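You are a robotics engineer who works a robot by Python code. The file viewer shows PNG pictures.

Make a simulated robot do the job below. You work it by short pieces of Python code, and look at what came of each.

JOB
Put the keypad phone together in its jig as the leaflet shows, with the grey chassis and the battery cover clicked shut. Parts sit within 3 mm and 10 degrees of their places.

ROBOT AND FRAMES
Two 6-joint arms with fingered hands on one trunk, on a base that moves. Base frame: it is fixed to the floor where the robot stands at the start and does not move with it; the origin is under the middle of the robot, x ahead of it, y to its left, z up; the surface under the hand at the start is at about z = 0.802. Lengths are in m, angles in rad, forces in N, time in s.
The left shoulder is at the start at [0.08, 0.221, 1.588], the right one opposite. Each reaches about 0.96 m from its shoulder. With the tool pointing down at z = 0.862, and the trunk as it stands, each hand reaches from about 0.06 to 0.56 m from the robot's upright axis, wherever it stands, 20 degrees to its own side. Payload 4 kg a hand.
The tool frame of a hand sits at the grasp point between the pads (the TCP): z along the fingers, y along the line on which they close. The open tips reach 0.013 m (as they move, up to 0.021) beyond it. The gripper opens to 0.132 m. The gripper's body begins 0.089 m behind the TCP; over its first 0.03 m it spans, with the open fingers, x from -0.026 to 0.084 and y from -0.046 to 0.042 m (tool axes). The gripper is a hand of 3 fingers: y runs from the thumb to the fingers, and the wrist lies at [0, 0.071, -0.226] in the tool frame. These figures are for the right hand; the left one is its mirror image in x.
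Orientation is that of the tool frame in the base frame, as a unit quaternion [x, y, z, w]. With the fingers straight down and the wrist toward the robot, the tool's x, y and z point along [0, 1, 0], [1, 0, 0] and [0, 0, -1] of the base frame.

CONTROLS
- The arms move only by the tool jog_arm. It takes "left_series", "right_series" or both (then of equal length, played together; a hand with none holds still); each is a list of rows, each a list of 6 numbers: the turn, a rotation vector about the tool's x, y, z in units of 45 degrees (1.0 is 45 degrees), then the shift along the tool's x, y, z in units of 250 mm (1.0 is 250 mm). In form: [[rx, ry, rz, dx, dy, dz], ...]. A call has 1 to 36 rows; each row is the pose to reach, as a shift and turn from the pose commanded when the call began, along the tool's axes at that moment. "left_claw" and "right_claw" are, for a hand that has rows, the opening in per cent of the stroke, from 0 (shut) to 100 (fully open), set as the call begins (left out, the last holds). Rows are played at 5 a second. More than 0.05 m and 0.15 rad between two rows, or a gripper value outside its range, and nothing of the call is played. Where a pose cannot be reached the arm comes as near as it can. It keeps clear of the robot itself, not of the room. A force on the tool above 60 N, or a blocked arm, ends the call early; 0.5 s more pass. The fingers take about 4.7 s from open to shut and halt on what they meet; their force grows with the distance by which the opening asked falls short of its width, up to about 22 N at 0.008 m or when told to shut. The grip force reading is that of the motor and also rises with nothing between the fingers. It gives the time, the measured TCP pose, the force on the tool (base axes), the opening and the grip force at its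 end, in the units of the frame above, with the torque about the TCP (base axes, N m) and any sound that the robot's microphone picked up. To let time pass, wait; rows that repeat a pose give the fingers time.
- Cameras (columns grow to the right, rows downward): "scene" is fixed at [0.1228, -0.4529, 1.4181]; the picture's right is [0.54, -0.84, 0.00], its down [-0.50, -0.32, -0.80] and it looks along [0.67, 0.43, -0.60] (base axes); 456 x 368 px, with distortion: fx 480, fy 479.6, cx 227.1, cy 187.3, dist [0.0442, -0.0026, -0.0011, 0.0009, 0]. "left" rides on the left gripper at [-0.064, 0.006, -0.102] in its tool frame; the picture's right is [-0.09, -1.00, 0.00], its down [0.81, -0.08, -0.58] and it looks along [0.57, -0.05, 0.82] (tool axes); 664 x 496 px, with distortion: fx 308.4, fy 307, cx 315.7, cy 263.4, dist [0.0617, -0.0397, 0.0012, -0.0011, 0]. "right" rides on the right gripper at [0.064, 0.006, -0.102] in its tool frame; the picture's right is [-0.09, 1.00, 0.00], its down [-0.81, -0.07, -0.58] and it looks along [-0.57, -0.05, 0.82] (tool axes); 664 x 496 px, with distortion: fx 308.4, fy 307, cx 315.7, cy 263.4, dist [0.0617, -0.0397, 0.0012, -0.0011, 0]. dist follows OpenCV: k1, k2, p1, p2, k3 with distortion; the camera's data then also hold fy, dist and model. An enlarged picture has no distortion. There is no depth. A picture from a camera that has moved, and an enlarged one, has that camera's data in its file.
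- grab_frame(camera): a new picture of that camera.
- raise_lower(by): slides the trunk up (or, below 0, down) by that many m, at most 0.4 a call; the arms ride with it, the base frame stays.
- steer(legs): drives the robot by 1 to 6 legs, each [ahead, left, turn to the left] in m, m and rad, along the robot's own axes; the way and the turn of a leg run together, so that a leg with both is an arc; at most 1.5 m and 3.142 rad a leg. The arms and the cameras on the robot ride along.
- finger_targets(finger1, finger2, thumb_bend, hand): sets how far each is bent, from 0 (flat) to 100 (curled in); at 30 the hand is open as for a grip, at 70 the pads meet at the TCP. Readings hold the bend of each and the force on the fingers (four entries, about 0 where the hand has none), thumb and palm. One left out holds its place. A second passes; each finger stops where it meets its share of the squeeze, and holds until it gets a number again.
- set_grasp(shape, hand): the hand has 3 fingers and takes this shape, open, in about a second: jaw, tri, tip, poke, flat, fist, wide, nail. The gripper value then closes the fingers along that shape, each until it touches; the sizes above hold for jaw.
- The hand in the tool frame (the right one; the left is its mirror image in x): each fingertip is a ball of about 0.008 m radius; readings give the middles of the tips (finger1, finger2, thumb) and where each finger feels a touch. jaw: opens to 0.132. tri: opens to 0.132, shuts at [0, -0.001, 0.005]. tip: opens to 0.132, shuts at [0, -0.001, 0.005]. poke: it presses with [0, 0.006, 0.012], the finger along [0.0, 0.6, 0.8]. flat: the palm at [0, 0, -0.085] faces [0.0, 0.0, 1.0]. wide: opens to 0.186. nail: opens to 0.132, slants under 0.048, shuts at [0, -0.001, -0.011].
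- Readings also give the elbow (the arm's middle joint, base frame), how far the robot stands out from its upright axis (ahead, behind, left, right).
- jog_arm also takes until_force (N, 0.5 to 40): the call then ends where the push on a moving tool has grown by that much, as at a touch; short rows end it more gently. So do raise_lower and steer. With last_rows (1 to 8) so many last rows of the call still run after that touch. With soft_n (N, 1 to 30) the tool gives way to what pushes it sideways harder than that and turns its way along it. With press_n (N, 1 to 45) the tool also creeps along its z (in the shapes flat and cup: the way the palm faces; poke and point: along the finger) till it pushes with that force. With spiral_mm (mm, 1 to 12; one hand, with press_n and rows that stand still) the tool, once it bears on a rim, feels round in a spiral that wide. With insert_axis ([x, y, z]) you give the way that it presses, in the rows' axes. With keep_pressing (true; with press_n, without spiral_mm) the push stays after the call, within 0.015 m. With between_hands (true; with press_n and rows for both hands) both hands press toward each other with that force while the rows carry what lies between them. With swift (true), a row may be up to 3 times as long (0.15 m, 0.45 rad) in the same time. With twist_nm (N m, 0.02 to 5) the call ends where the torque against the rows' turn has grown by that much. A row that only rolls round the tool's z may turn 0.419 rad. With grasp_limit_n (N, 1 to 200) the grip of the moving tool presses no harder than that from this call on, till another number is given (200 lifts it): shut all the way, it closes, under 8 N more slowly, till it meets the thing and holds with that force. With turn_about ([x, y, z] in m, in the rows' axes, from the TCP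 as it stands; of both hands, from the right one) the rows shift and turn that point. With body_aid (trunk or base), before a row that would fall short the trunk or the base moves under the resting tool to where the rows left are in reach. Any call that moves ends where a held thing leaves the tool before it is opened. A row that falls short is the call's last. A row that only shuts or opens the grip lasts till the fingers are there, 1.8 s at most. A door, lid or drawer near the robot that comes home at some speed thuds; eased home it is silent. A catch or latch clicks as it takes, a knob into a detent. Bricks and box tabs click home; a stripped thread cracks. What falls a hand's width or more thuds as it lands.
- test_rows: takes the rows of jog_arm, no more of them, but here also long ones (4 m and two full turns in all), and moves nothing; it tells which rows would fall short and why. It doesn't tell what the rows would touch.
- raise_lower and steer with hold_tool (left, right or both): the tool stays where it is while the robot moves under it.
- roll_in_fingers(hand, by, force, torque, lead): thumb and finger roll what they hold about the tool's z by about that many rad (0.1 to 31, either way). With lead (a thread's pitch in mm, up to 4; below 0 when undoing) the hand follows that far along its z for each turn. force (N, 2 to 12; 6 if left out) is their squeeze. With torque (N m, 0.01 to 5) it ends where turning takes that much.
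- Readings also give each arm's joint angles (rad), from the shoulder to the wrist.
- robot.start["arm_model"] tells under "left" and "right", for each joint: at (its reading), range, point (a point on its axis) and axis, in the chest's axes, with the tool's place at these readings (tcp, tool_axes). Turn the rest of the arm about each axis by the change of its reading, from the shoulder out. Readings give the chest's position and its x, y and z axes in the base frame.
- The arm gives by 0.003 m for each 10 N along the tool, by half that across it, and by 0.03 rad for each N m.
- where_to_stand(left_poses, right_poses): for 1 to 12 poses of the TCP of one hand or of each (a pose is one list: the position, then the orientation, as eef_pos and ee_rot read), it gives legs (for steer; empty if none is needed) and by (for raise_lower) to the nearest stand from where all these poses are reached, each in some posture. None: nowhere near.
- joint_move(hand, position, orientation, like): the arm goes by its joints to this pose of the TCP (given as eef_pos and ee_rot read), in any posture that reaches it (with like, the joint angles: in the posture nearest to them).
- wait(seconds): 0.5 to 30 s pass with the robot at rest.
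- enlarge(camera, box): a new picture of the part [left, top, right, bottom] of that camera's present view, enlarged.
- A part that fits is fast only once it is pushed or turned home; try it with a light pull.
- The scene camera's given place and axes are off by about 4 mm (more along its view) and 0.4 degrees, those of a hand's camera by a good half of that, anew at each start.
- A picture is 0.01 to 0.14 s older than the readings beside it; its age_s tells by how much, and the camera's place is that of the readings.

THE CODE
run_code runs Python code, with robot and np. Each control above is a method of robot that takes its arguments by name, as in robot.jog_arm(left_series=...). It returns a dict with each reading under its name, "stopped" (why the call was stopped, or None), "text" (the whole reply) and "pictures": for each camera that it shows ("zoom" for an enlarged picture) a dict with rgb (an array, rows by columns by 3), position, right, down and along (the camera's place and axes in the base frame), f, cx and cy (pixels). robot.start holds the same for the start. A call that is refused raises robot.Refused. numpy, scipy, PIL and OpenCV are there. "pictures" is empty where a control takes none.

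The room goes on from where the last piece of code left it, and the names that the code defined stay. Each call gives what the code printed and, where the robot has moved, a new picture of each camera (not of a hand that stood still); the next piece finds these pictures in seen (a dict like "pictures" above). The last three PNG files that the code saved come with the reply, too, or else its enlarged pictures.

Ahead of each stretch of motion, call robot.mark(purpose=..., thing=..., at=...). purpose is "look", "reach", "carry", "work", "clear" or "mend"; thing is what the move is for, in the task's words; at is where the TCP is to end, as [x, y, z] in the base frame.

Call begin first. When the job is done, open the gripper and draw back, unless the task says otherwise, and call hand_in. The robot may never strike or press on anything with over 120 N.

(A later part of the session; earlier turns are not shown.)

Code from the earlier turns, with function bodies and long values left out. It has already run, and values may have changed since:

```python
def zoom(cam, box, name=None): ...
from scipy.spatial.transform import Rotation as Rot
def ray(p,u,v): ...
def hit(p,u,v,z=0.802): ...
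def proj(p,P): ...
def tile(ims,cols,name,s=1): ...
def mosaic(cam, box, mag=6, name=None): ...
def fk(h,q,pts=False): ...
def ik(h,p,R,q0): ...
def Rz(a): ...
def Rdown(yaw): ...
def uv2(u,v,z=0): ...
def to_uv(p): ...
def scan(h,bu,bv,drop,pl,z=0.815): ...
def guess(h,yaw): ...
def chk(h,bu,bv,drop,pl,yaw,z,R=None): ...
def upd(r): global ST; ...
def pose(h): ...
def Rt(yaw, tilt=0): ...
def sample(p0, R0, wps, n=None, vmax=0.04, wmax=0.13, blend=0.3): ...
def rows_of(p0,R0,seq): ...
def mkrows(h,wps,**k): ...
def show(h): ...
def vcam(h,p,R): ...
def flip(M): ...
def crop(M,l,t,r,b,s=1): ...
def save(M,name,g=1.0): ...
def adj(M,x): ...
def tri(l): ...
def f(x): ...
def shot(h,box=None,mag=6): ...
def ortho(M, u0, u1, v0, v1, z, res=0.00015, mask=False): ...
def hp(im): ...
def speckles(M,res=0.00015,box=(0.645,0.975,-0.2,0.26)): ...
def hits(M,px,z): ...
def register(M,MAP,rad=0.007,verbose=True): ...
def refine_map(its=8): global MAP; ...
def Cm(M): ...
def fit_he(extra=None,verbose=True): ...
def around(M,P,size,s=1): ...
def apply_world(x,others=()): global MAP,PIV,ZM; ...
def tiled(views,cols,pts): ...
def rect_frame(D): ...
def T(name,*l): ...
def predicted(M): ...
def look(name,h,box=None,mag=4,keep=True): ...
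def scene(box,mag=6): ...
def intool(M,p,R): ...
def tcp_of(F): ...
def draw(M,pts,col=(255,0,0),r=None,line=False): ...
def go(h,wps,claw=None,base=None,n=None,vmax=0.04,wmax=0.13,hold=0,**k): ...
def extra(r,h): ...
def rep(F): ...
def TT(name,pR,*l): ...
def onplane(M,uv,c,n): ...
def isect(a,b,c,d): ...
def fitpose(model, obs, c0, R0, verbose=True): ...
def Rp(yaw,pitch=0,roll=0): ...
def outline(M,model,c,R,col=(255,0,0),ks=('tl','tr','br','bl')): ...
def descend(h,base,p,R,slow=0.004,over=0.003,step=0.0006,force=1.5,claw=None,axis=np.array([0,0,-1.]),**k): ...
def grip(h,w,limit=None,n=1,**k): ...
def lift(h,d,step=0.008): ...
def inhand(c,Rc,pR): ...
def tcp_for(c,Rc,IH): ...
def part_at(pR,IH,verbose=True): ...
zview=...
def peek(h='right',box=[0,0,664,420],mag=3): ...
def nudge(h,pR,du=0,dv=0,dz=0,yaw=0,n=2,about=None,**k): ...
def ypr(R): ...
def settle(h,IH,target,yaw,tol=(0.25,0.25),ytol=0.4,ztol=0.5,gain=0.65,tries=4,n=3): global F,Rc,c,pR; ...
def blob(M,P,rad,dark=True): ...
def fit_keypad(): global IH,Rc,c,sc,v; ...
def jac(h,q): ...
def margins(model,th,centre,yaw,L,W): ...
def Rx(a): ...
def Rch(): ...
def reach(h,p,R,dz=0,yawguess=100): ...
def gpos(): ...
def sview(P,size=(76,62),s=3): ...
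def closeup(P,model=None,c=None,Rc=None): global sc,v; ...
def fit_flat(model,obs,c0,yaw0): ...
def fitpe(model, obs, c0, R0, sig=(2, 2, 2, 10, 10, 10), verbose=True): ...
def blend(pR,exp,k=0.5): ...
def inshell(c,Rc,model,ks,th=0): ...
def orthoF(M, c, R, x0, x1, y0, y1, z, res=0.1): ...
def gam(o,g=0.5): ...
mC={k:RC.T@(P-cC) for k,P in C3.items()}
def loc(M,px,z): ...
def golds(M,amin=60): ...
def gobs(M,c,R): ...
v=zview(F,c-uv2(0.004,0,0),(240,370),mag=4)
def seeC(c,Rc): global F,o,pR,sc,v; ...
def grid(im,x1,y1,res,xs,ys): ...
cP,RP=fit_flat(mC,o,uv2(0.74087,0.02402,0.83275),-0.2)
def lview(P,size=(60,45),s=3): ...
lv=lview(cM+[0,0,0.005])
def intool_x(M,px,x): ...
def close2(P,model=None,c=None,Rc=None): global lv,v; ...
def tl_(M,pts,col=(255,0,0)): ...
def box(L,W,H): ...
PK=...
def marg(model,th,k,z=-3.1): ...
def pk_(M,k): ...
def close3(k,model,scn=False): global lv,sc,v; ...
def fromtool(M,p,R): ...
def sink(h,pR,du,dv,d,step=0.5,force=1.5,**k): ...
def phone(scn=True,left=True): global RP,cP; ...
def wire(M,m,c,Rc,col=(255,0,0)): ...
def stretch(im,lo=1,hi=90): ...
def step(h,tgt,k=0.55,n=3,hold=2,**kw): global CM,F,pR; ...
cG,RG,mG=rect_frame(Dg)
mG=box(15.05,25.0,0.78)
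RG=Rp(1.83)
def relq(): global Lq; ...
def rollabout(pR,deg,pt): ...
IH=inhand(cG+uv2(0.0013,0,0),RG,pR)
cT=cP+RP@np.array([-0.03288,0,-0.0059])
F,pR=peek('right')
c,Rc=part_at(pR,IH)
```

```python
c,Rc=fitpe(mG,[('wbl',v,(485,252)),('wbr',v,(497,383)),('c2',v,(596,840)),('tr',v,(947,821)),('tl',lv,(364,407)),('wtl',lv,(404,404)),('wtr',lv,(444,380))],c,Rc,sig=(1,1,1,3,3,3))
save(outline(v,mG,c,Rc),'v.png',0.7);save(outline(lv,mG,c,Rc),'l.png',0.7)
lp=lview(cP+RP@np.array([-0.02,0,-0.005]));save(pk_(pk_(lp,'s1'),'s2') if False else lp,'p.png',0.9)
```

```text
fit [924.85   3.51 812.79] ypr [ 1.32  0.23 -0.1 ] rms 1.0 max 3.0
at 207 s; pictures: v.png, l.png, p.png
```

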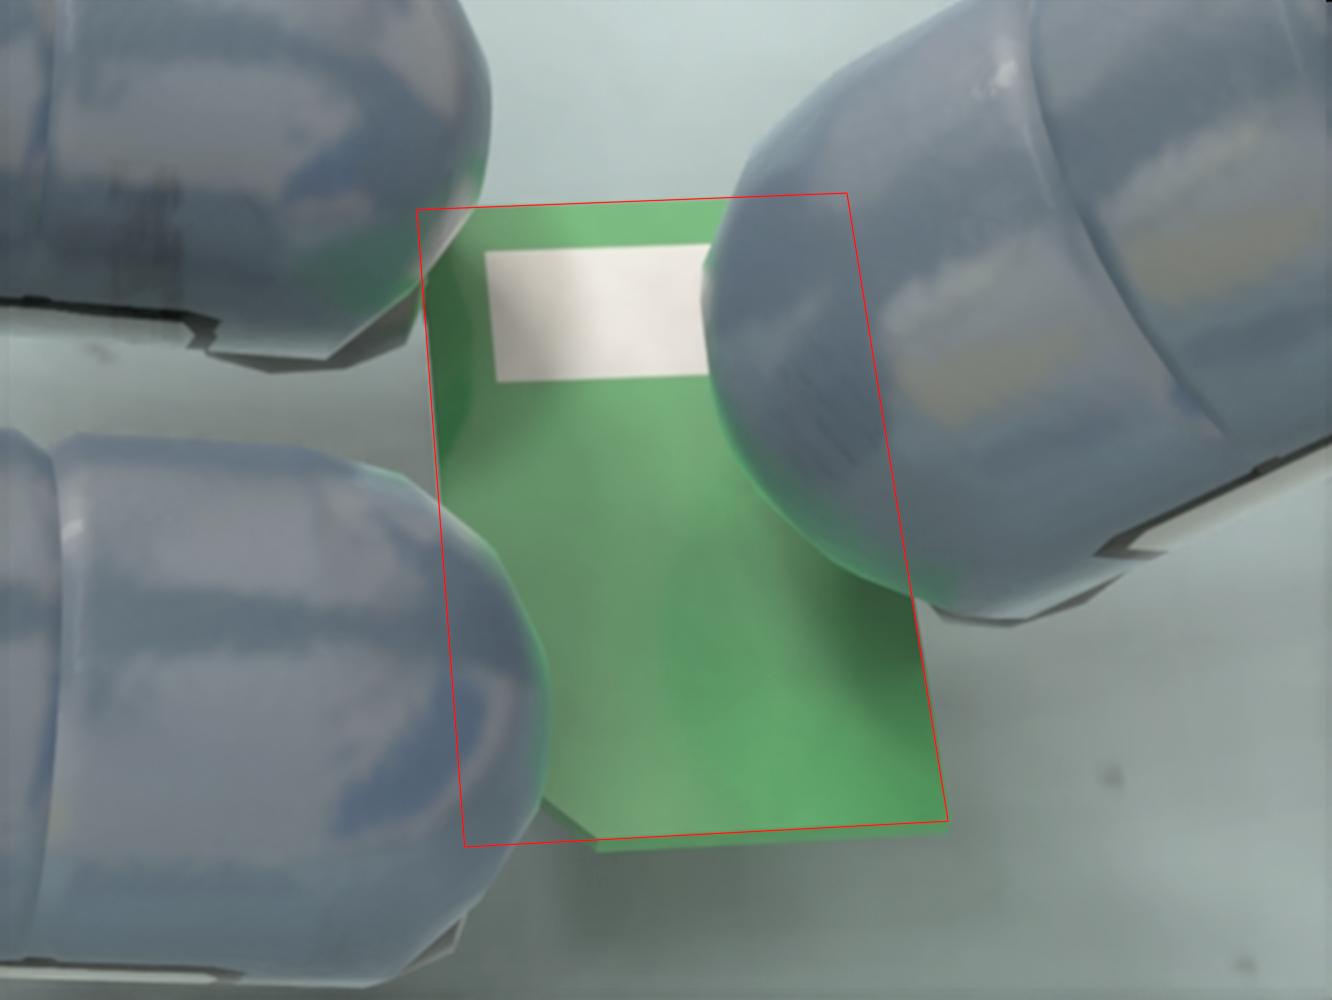

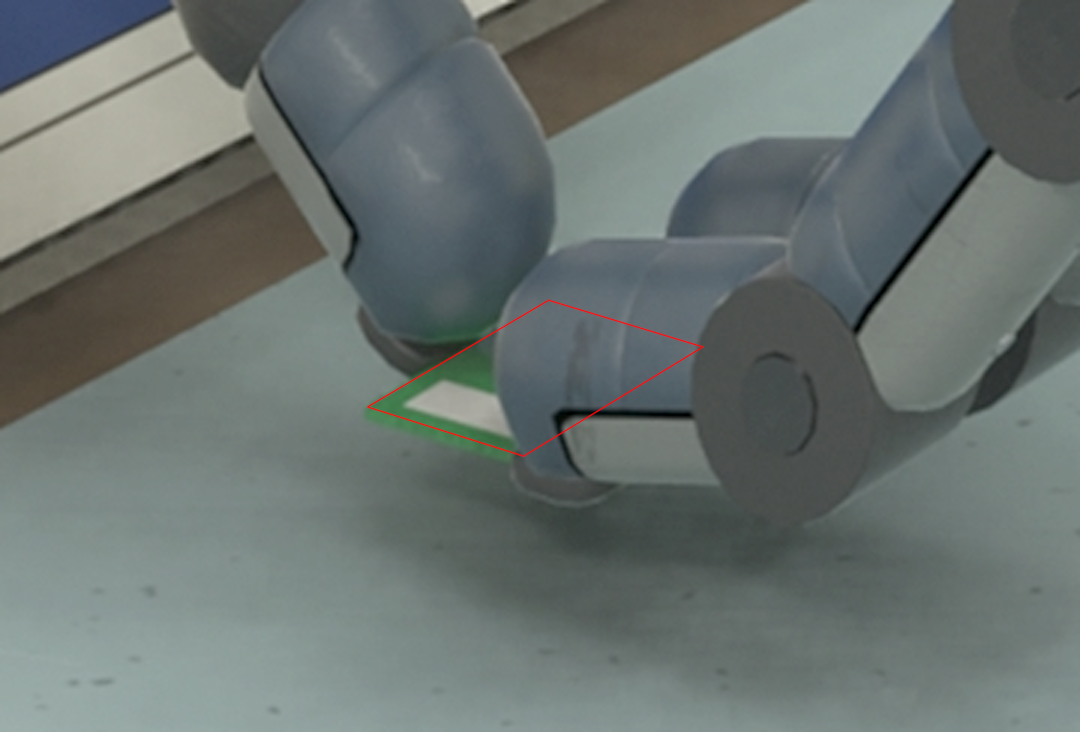

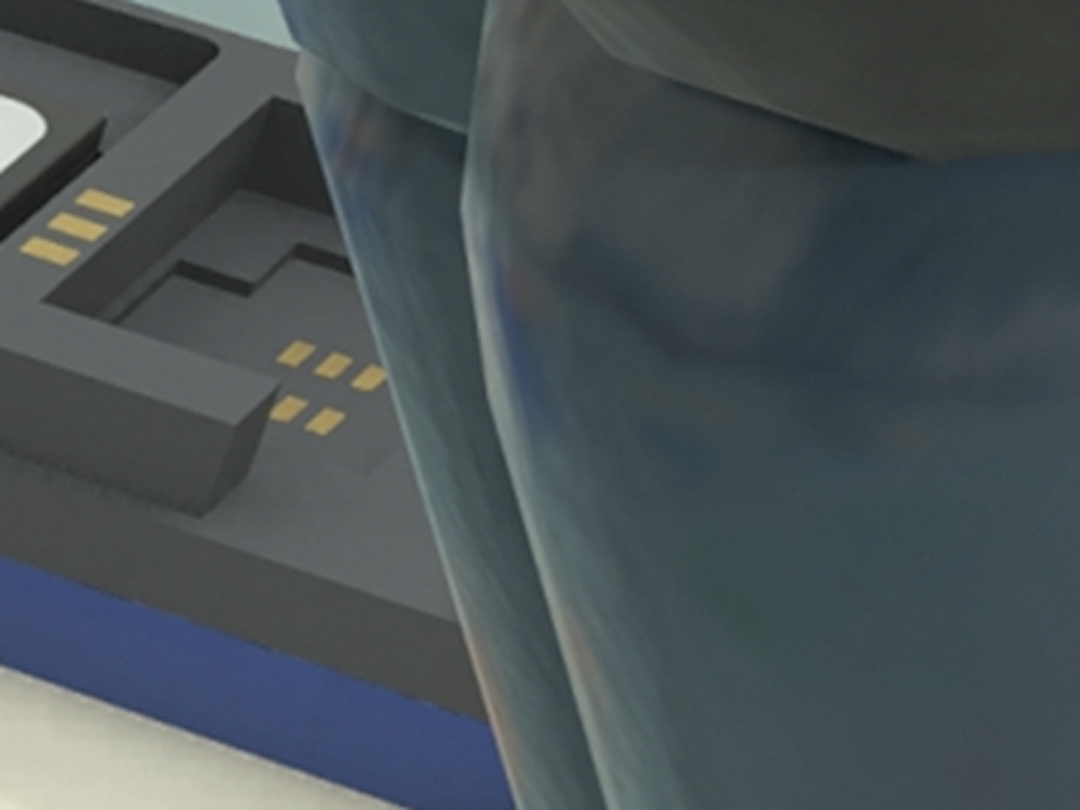

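```python
IH=inhand(c,Rc,pR);print(IH[0]*1000)
def simtarget(k,tilt,gap=0.3,dy=0,dz=0):
    RT=RP@Rot.from_euler('y',tilt,degrees=True).as_matrix()
    e=cP+RP@np.array([PK[k][0]+PK[k][2]/2-gap,dy,-6.7+dz])/1000
    return e-RT@np.array([0.007525,0,-0.00078]),RT
cT,RT=simtarget('s2',14.5,dz=8)
pT,RTt=tcp_for(cT,RT,IH);print(to_uv(pT)*1000,reach('right',pT,RTt,0,180))
robot.mark(purpose='carry',thing='green SIM card',at=list(map(float,pT-[0,0,0.008])))
up=pR[0]+uv2(-0.012,0,0.038)
mid=pT+uv2(0.03,0,0.016)
print(to_uv(up),to_uv(mid))
wps=[(up,pR[1],0.015),(mid,RTt,0.03),(pT+[0,0,0.008],RTt,0.012),(pT,RTt,0.005)]
rows=rows_of(*pR,sample(*pR,wps));print(len(rows));print(robot.test_rows(right_series=rows)['text'])
```

```text
[ 0.578  -1.7281 -1.6527]
[706.3755  24.7525 835.4385] (array([-0.61, -0.01,  1.5 , -0.3 , -1.1 , -2.44]), np.float64(0.0))
[0.9112 0.004  0.8491] [0.7364 0.0248 0.8514]
15
every row is in reach
right fingertips at the last pose, as now bent (base frame): [[0.691, -0.112, 0.848], [0.695, -0.089, 0.848], [0.715, -0.104, 0.845]]
at 207 s; pictures: scene
```

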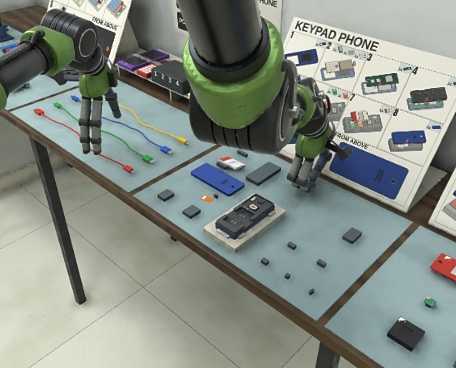

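```python
r=go('right',wps,base=pR)
F,pR=peek('right');print('err',(to_uv(pR[0]-pT)*1000).round(2));CM=blend(pR,(pT,RTt),0.3)
c,Rc=part_at(pR,IH)
phone(scn=False)
relq()
close3('s2',mG,scn=True)
```

```text
right t 209.9 uvz [0.7095 0.0244 0.8334] yaw -179.16 zaxis [-0.2134  0.0006 -0.977 ] F [0.4, -0.1, 0.3] T [-0.02, -0.05, -0.03] w 0.0056 gf 4.1 [1.1, 2.0, 0.1, 0.1, 3.2, 0.0] stopped None
  tips [[0.0123, 0.0114, -0.0108], [-0.0122, 0.0099, -0.0098], [0.0001, -0.012, -0.012]] bend [73.0, 73.0, 56.0] q [-0.607, -0.012, 0.0, 1.51, -0.3, -1.108, -2.443]
  ! right_touch: [[0.0071, 0.0055, -0.0027], [-0.0089, 0.0047, -0.0035], [-0.0036, -0.0101, -0.0012]]
reg 70 59 rms px 0.22 [ 0.   0.3 -0.  -1.3 -0.9  1.6]
seen tcp [708.09  24.73 834.85] yaw -179.03 zaxis [-0.2147  0.0006 -0.9767] minus reading [-1.39  0.31  1.45]
err [ 1.72 -0.02 -0.59]
part [710.14  24.18 836.09] ypr [ 0.35 14.78 -0.01]
4 flat centre [740.82  24.38 832.75] yaw 0.70 rms 0.6
flat centre [740.82  24.38 832.75] yaw 0.70 rms 0.6
reg 258 197 rms px 0.19 [ 0.1 -1.3  0.8  0.1  0.5  1.9]
at 210 s; pictures: scene, right, v.png, l.png, s.png
```

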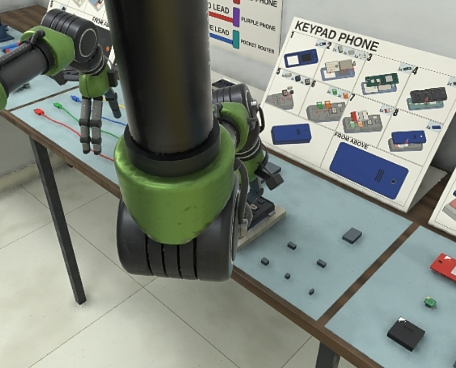

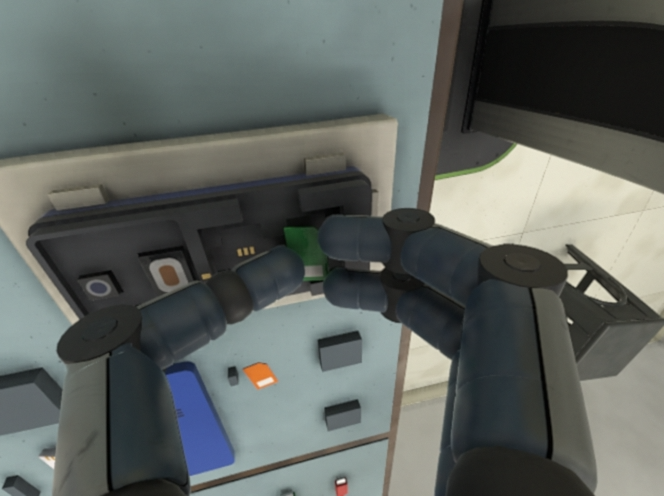

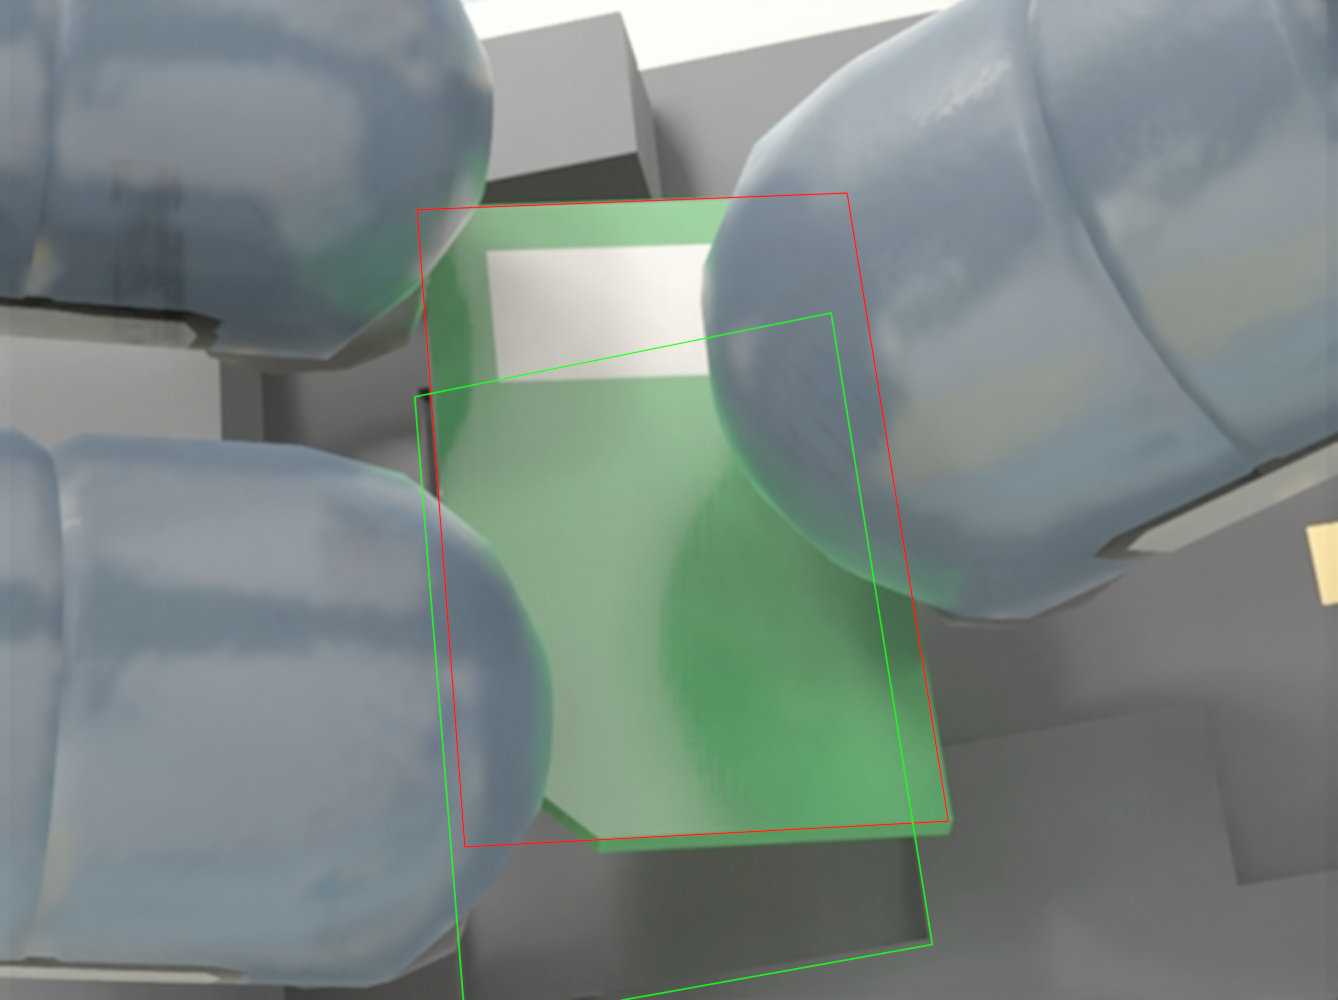

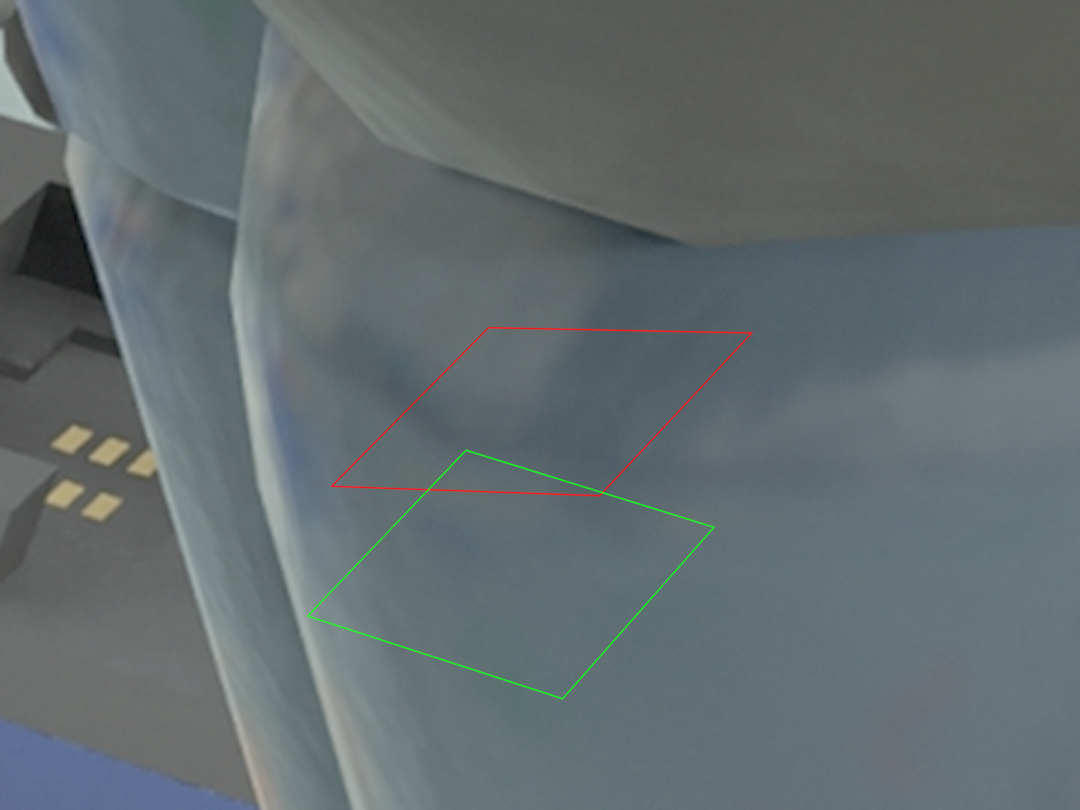

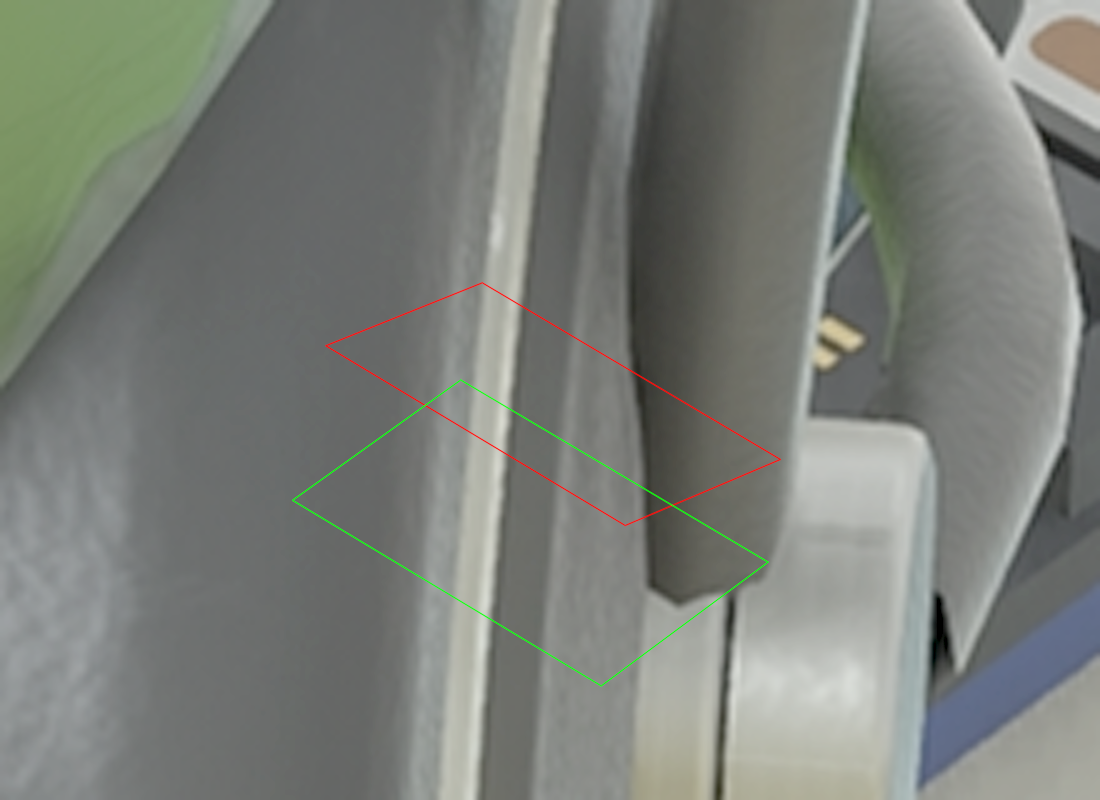

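```python
Z=zview(F,cP+RP@np.array([-0.012,0,0]),(220,240),mag=4)
ob=gobs(Z,cP,RP)+[('s2_tr',v,(929,941)),('s2_bl',v,(418,388))]
cP,RP=fit_flat(mC,ob,cP,0.2)
RP=Rp(0.2)
c=c+Rc@np.array([0.00008,0,0]);IH=inhand(c,Rc,pR)
cT,RT=simtarget('s2',14.5,gap=0.5,dz=2.2)
tg=tcp_for(cT,RT,IH)
r=step('right',tg,n=4,until_force=2.0)
c,Rc=part_at(pR,IH);marg(mG,0.00078,'s2',z=-6.7)
v=crop(zview(F,c,(110,82)),0,0,9999,9999,2);save(pk_(outline(v,mG,c,Rc),'s2'),'v.png',0.7)
```

```text
flat centre [740.86  24.32 832.75] yaw 0.19 rms 0.8
right t 211.3 uvz [0.7073 0.0234 0.8297] yaw -179.07 zaxis [-0.2133  0.0005 -0.977 ] F [-0.3, 0.5, 0.4] T [0.03, -0.01, 0.0] w 0.0056 gf 3.8 [1.1, 2.2, 0.1, 0.0, 3.2, 0.1] stopped None
  tips [[0.0123, 0.0114, -0.0108], [-0.0122, 0.0099, -0.0098], [0.0001, -0.012, -0.012]] bend [73.0, 73.0, 56.0] q [-0.607, -0.014, 0.0, 1.497, -0.302, -1.094, -2.44]
  ! left_mean force: [-0.06, 0.06, -0.34]
  ! right_mean force: [-0.27, 0.18, 0.16]
  ! right_touch: [[0.0075, 0.0054, -0.0023], [-0.0088, 0.0045, -0.0024], [-0.0036, -0.0098, -0.0017]]
reg 70 59 rms px 0.21 [-2.3 -0.5  0.  -1.7 -0.5  3.2]
seen tcp [706.99  23.71 830.34] yaw -179.03 zaxis [-0.2138  0.0011 -0.9769] minus reading [-0.34  0.29  0.64]
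err [ 0.86 -1.05  0.68]
part [709.11  23.16 831.56] ypr [ 0.35 14.73  0.02]
margins far,near,left,right [-0.39  1.49  1.42 -0.66] heights [2.8 2.8 6.7 6.7]
at 211 s; pictures: scene, right, v.png
```

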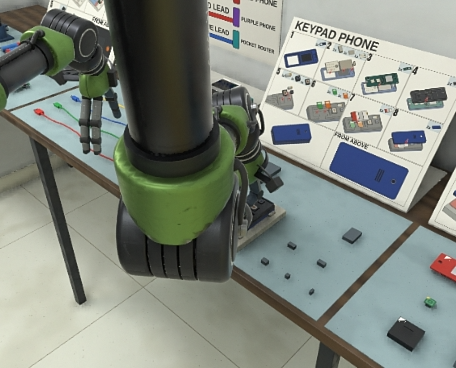

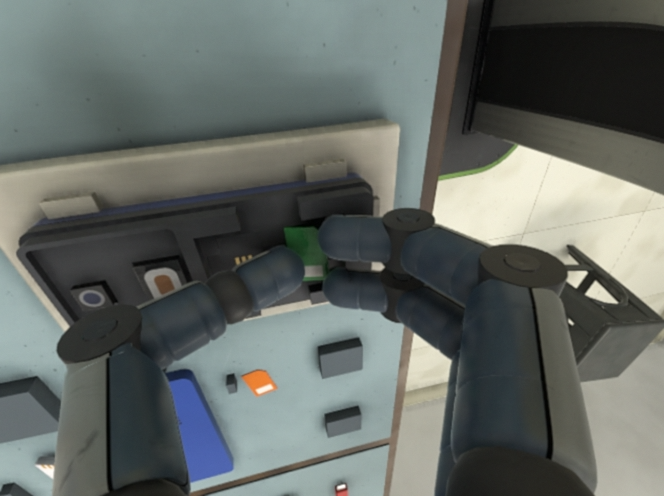

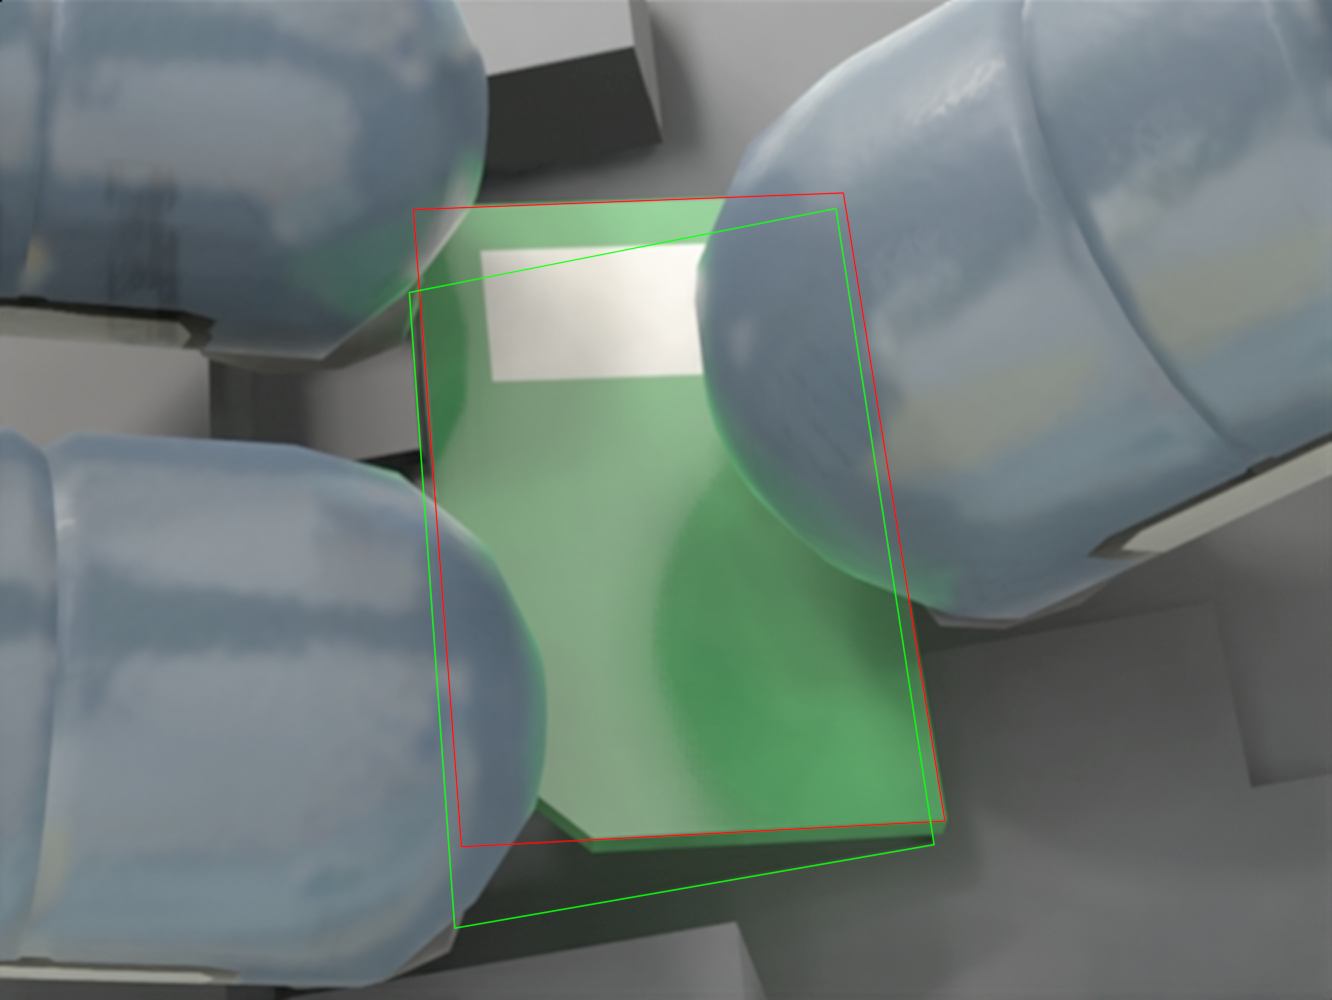

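```python
r=nudge('right',pR,du=-0.85,dv=0.85,dz=-1.3,n=2,hold=2,until_force=1.5)
F,pR=peek('right')
c,Rc=part_at(pR,IH);marg(mG,0.00078,'s2',z=-6.7)
v=crop(zview(F,c,(110,82)),0,0,9999,9999,2);save(pk_(outline(v,mG,c,Rc),'s2'),'v.png',0.7)
```

```text
right t 212.7 uvz [0.7054 0.025  0.8288] yaw -179.07 zaxis [-0.2133  0.0005 -0.977 ] F [0.1, -0.2, -0.1] T [0.0, 0.03, -0.01] w 0.0055 gf 4.3 [0.9, 2.6, 0.0, 0.1, 3.5, 0.1] stopped None
  tips [[0.011, 0.011, -0.0101], [-0.0125, 0.0109, -0.0096], [0.0001, -0.012, -0.012]] bend [73.0, 73.0, 56.0] q [-0.613, -0.014, 0.0, 1.492, -0.305, -1.091, -2.433]
  ! left_mean force: [0.09, 0.35, -0.11]
  ! right_mean force: [-0.1, -0.03, -0.25]
  ! right_touch: [[0.0084, 0.0058, -0.0031], [-0.0096, 0.0051, -0.0026], [-0.003, -0.01, -0.002]]
reg 64 53 rms px 0.20 [-1.3 -1.  -0.4 -1.3 -1.5  2.2]
seen tcp [705.85  25.05 828.94] yaw -179.03 zaxis [-0.2138  0.0008 -0.9769] minus reading [0.43 0.04 0.14]
part [707.98  24.5  830.17] ypr [ 0.35 14.73 -0.  ]
margins far,near,left,right [0.75 0.35 0.09 0.68] heights [1.4 1.4 5.3 5.3]
at 213 s; pictures: scene, v.png
```

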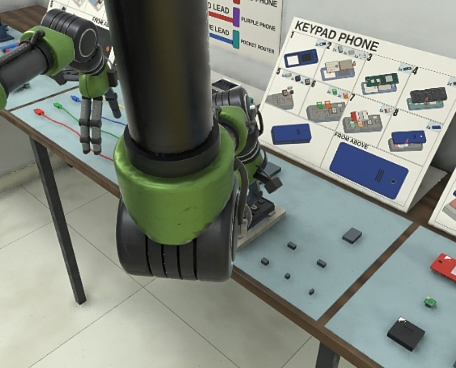

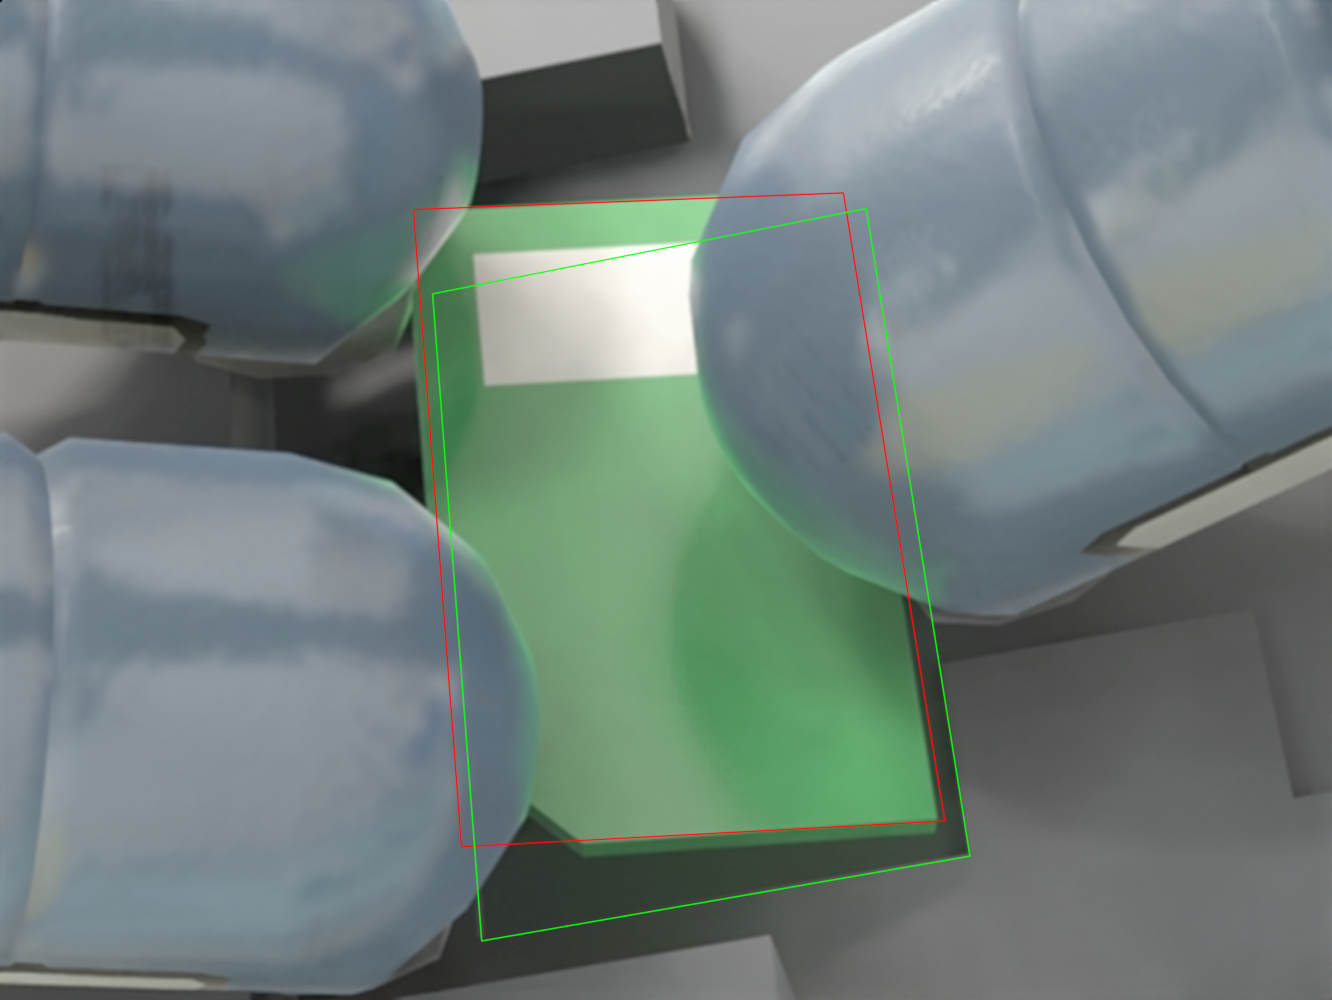

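```python
c,Rc=fitpe(mG,[('wbl',v,(473,255)),('wbr',v,(485,386)),('c2',v,(583,844)),('tr',v,(938,820))],c,Rc,sig=(1,0.3,0.2,1,1,2));IH=inhand(c,Rc,pR);marg(mG,0.00078,'s2',z=-6.7)
r=sink('right',pR,0.4,-0.2,2.0,step=0.4,force=1.2)
F,pR=peek('right')
c,Rc=part_at(pR,IH);marg(mG,0.00078,'s2',z=-6.7)
v=crop(zview(F,c,(110,82)),0,0,9999,9999,2);save(pk_(outline(v,mG,c,Rc),'s2'),'v.png',0.7)
```

```text
fit [707.7   24.44 830.23] ypr [ 0.53 13.91  0.08] rms 0.8 max 1.6
margins far,near,left,right [0.95 0.02 0.12 0.6 ] heights [1.6 1.6 5.3 5.2]
right t 214.2 uvz [0.7058 0.0251 0.8286] yaw -179.16 zaxis [-0.2134  0.0006 -0.977 ] F [0.0, -0.2, 0.6] T [-0.02, 0.01, 0.02] w 0.0055 gf 3.8 [1.0, 2.4, 0.0, 0.0, 3.5, 0.0] stopped stopped in row 5 (right hand): the force on the tool changed by as much as was asked; the commanded pose now lies on the row's line, as far along as the tool got
  tips [[0.011, 0.011, -0.0101], [-0.0125, 0.0109, -0.0096], [0.0001, -0.012, -0.012]] bend [73.0, 73.0, 55.0] q [-0.613, -0.012, 0.0, 1.491, -0.305, -1.091, -2.433]
  ! right_touch: [[0.0078, 0.0043, -0.0028], [-0.0087, 0.0046, -0.0034], [-0.0039, -0.0103, -0.0021]]
  ! stopped in row 5 (right hand): the force on the tool changed by as much as was asked; the commanded pose now lies on the row's line, as far along as the tool got
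reg 66 52 rms px 0.21 [-1.4 -1.  -0.6 -1.3 -1.3  2.4]
seen tcp [706.14  25.2  828.6 ] yaw -179.03 zaxis [-0.2146  0.0007 -0.9767] minus reading [0.33 0.11 0.  ]
part [707.99  24.59 829.89] ypr [ 0.53 13.96  0.08]
margins far,near,left,right [ 0.66  0.32 -0.03  0.74] heights [1.3 1.2 4.9 4.9]
at 214 s; pictures: scene, v.png
```

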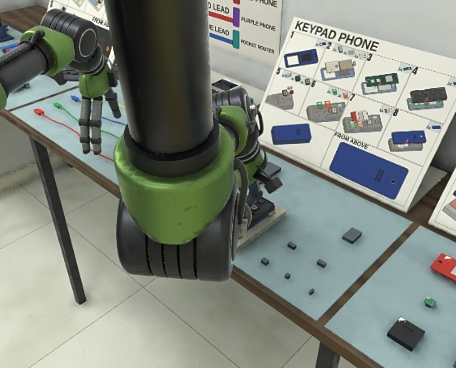

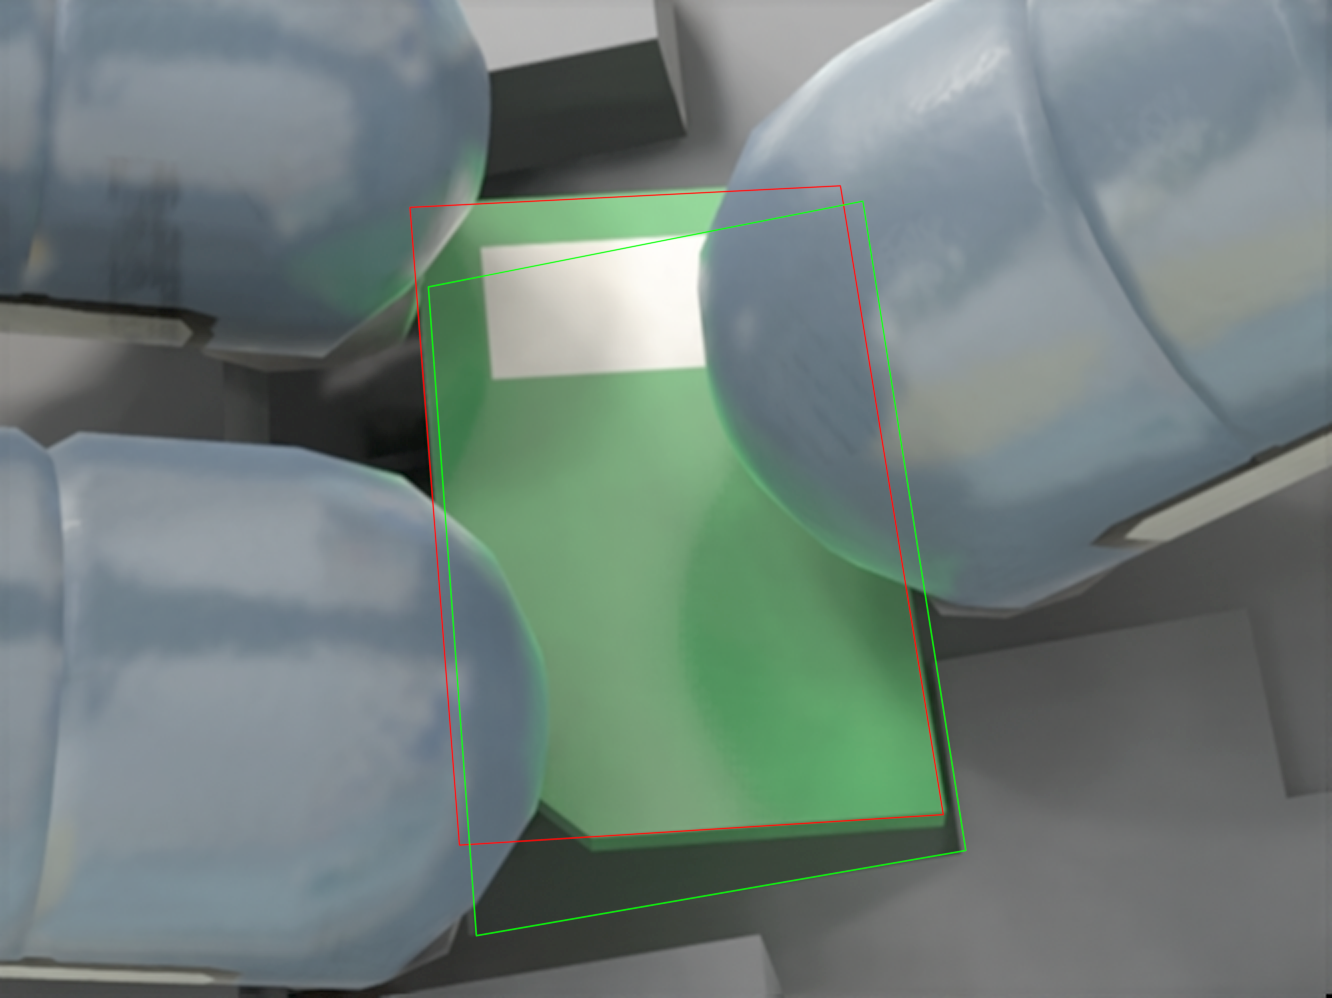

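```python
r=sink('right',pR,0.0,-0.45,1.2,step=0.3,force=1.6)
F,pR=peek('right')
c,Rc=part_at(pR,IH);marg(mG,0.00078,'s2',z=-6.7)
v=crop(zview(F,c,(110,82)),0,0,9999,9999,2);save(pk_(outline(v,mG,c,Rc),'s2'),'v.png',0.7)
```

```text
right t 215.4 uvz [0.7057 0.0255 0.8283] yaw -179.07 zaxis [-0.2133  0.0005 -0.977 ] F [0.9, 0.5, 0.7] T [0.01, 0.03, 0.01] w 0.0056 gf 4.2 [1.9, 3.3, 0.1, 0.1, 3.7, 0.1] stopped None
  tips [[0.011, 0.011, -0.0101], [-0.0125, 0.0109, -0.0096], [0.0001, -0.012, -0.012]] bend [73.0, 73.0, 55.0] q [-0.613, -0.012, 0.0, 1.489, -0.305, -1.091, -2.431]
  ! right_touch: [[0.0096, 0.0076, -0.0022], [-0.0095, 0.0076, -0.0028], [-0.002, -0.0104, -0.0012]]
reg 63 53 rms px 0.19 [-1.4 -1.  -0.6 -1.2 -1.5  2.3]
seen tcp [706.04  25.58 828.36] yaw -179.02 zaxis [-0.2146  0.0011 -0.9767] minus reading [0.3  0.1  0.06]
part [707.9   24.98 829.65] ypr [ 0.54 13.95  0.1 ]
margins far,near,left,right [ 0.75  0.22 -0.42  1.13] heights [1.  1.  4.7 4.6]
at 215 s; pictures: scene, v.png
```

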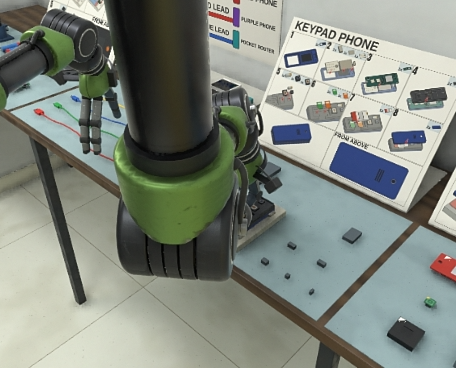

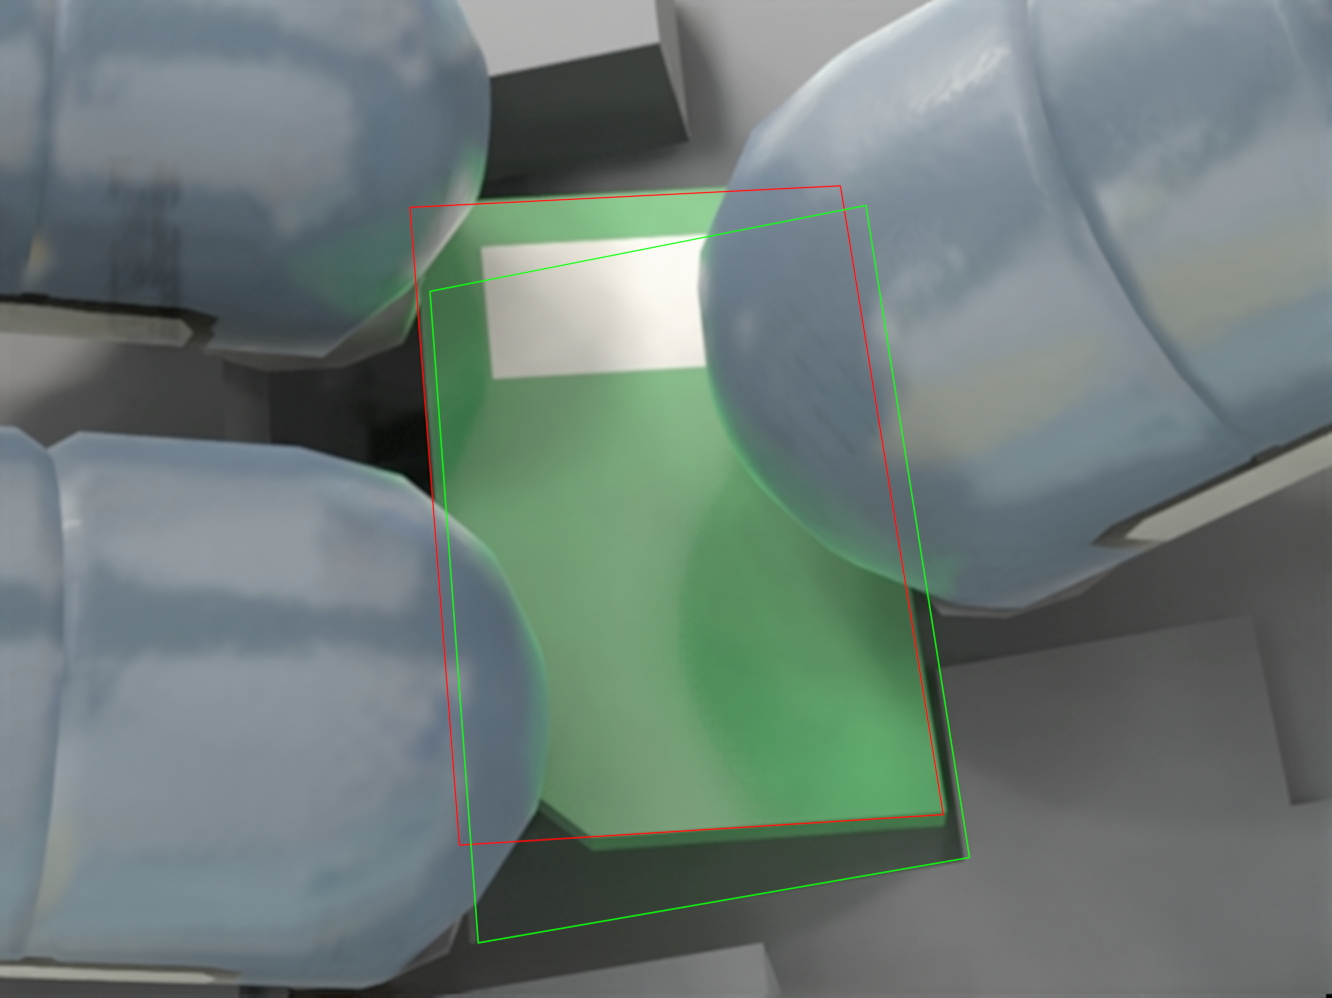

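```python
r=nudge('right',pR,du=0.25,dv=-0.8,dz=0.35,n=2,hold=1)
F,pR=peek('right')
c,Rc=part_at(pR,IH);marg(mG,0.00078,'s2',z=-6.7)
v=crop(zview(F,c,(110,82)),0,0,9999,9999,2);save(pk_(outline(v,mG,c,Rc),'s2'),'v.png',0.7)
```

```text
right t 216.1 uvz [0.7068 0.0249 0.8274] yaw -179.16 zaxis [-0.2134  0.0006 -0.977 ] F [0.7, 0.8, 1.9] T [0.0, 0.02, 0.01] w 0.0056 gf 3.3 [2.1, 3.7, 0.0, 0.1, 3.9, 0.0] stopped None
  tips [[0.011, 0.011, -0.0101], [-0.0125, 0.0109, -0.0096], [0.0001, -0.012, -0.012]] bend [73.0, 73.0, 55.0] q [-0.611, -0.014, 0.0, 1.491, -0.304, -1.089, -2.433]
  ! right_touch: [[0.0084, 0.0076, -0.0029], [-0.0098, 0.007, -0.0032], [-0.0027, -0.0096, -0.0018]]
reg 63 50 rms px 0.21 [-0.3 -0.2 -0.   0.8 -0.9 -0.7]
seen tcp [706.11  25.08 828.28] yaw -179.03 zaxis [-0.2144  0.0012 -0.9767] minus reading [-0.66  0.22  0.88]
part [707.96  24.47 829.57] ypr [ 0.53 13.94  0.11]
margins far,near,left,right [0.69 0.29 0.09 0.62] heights [1.  0.9 4.6 4.6]
at 216 s; pictures: scene, v.png
```

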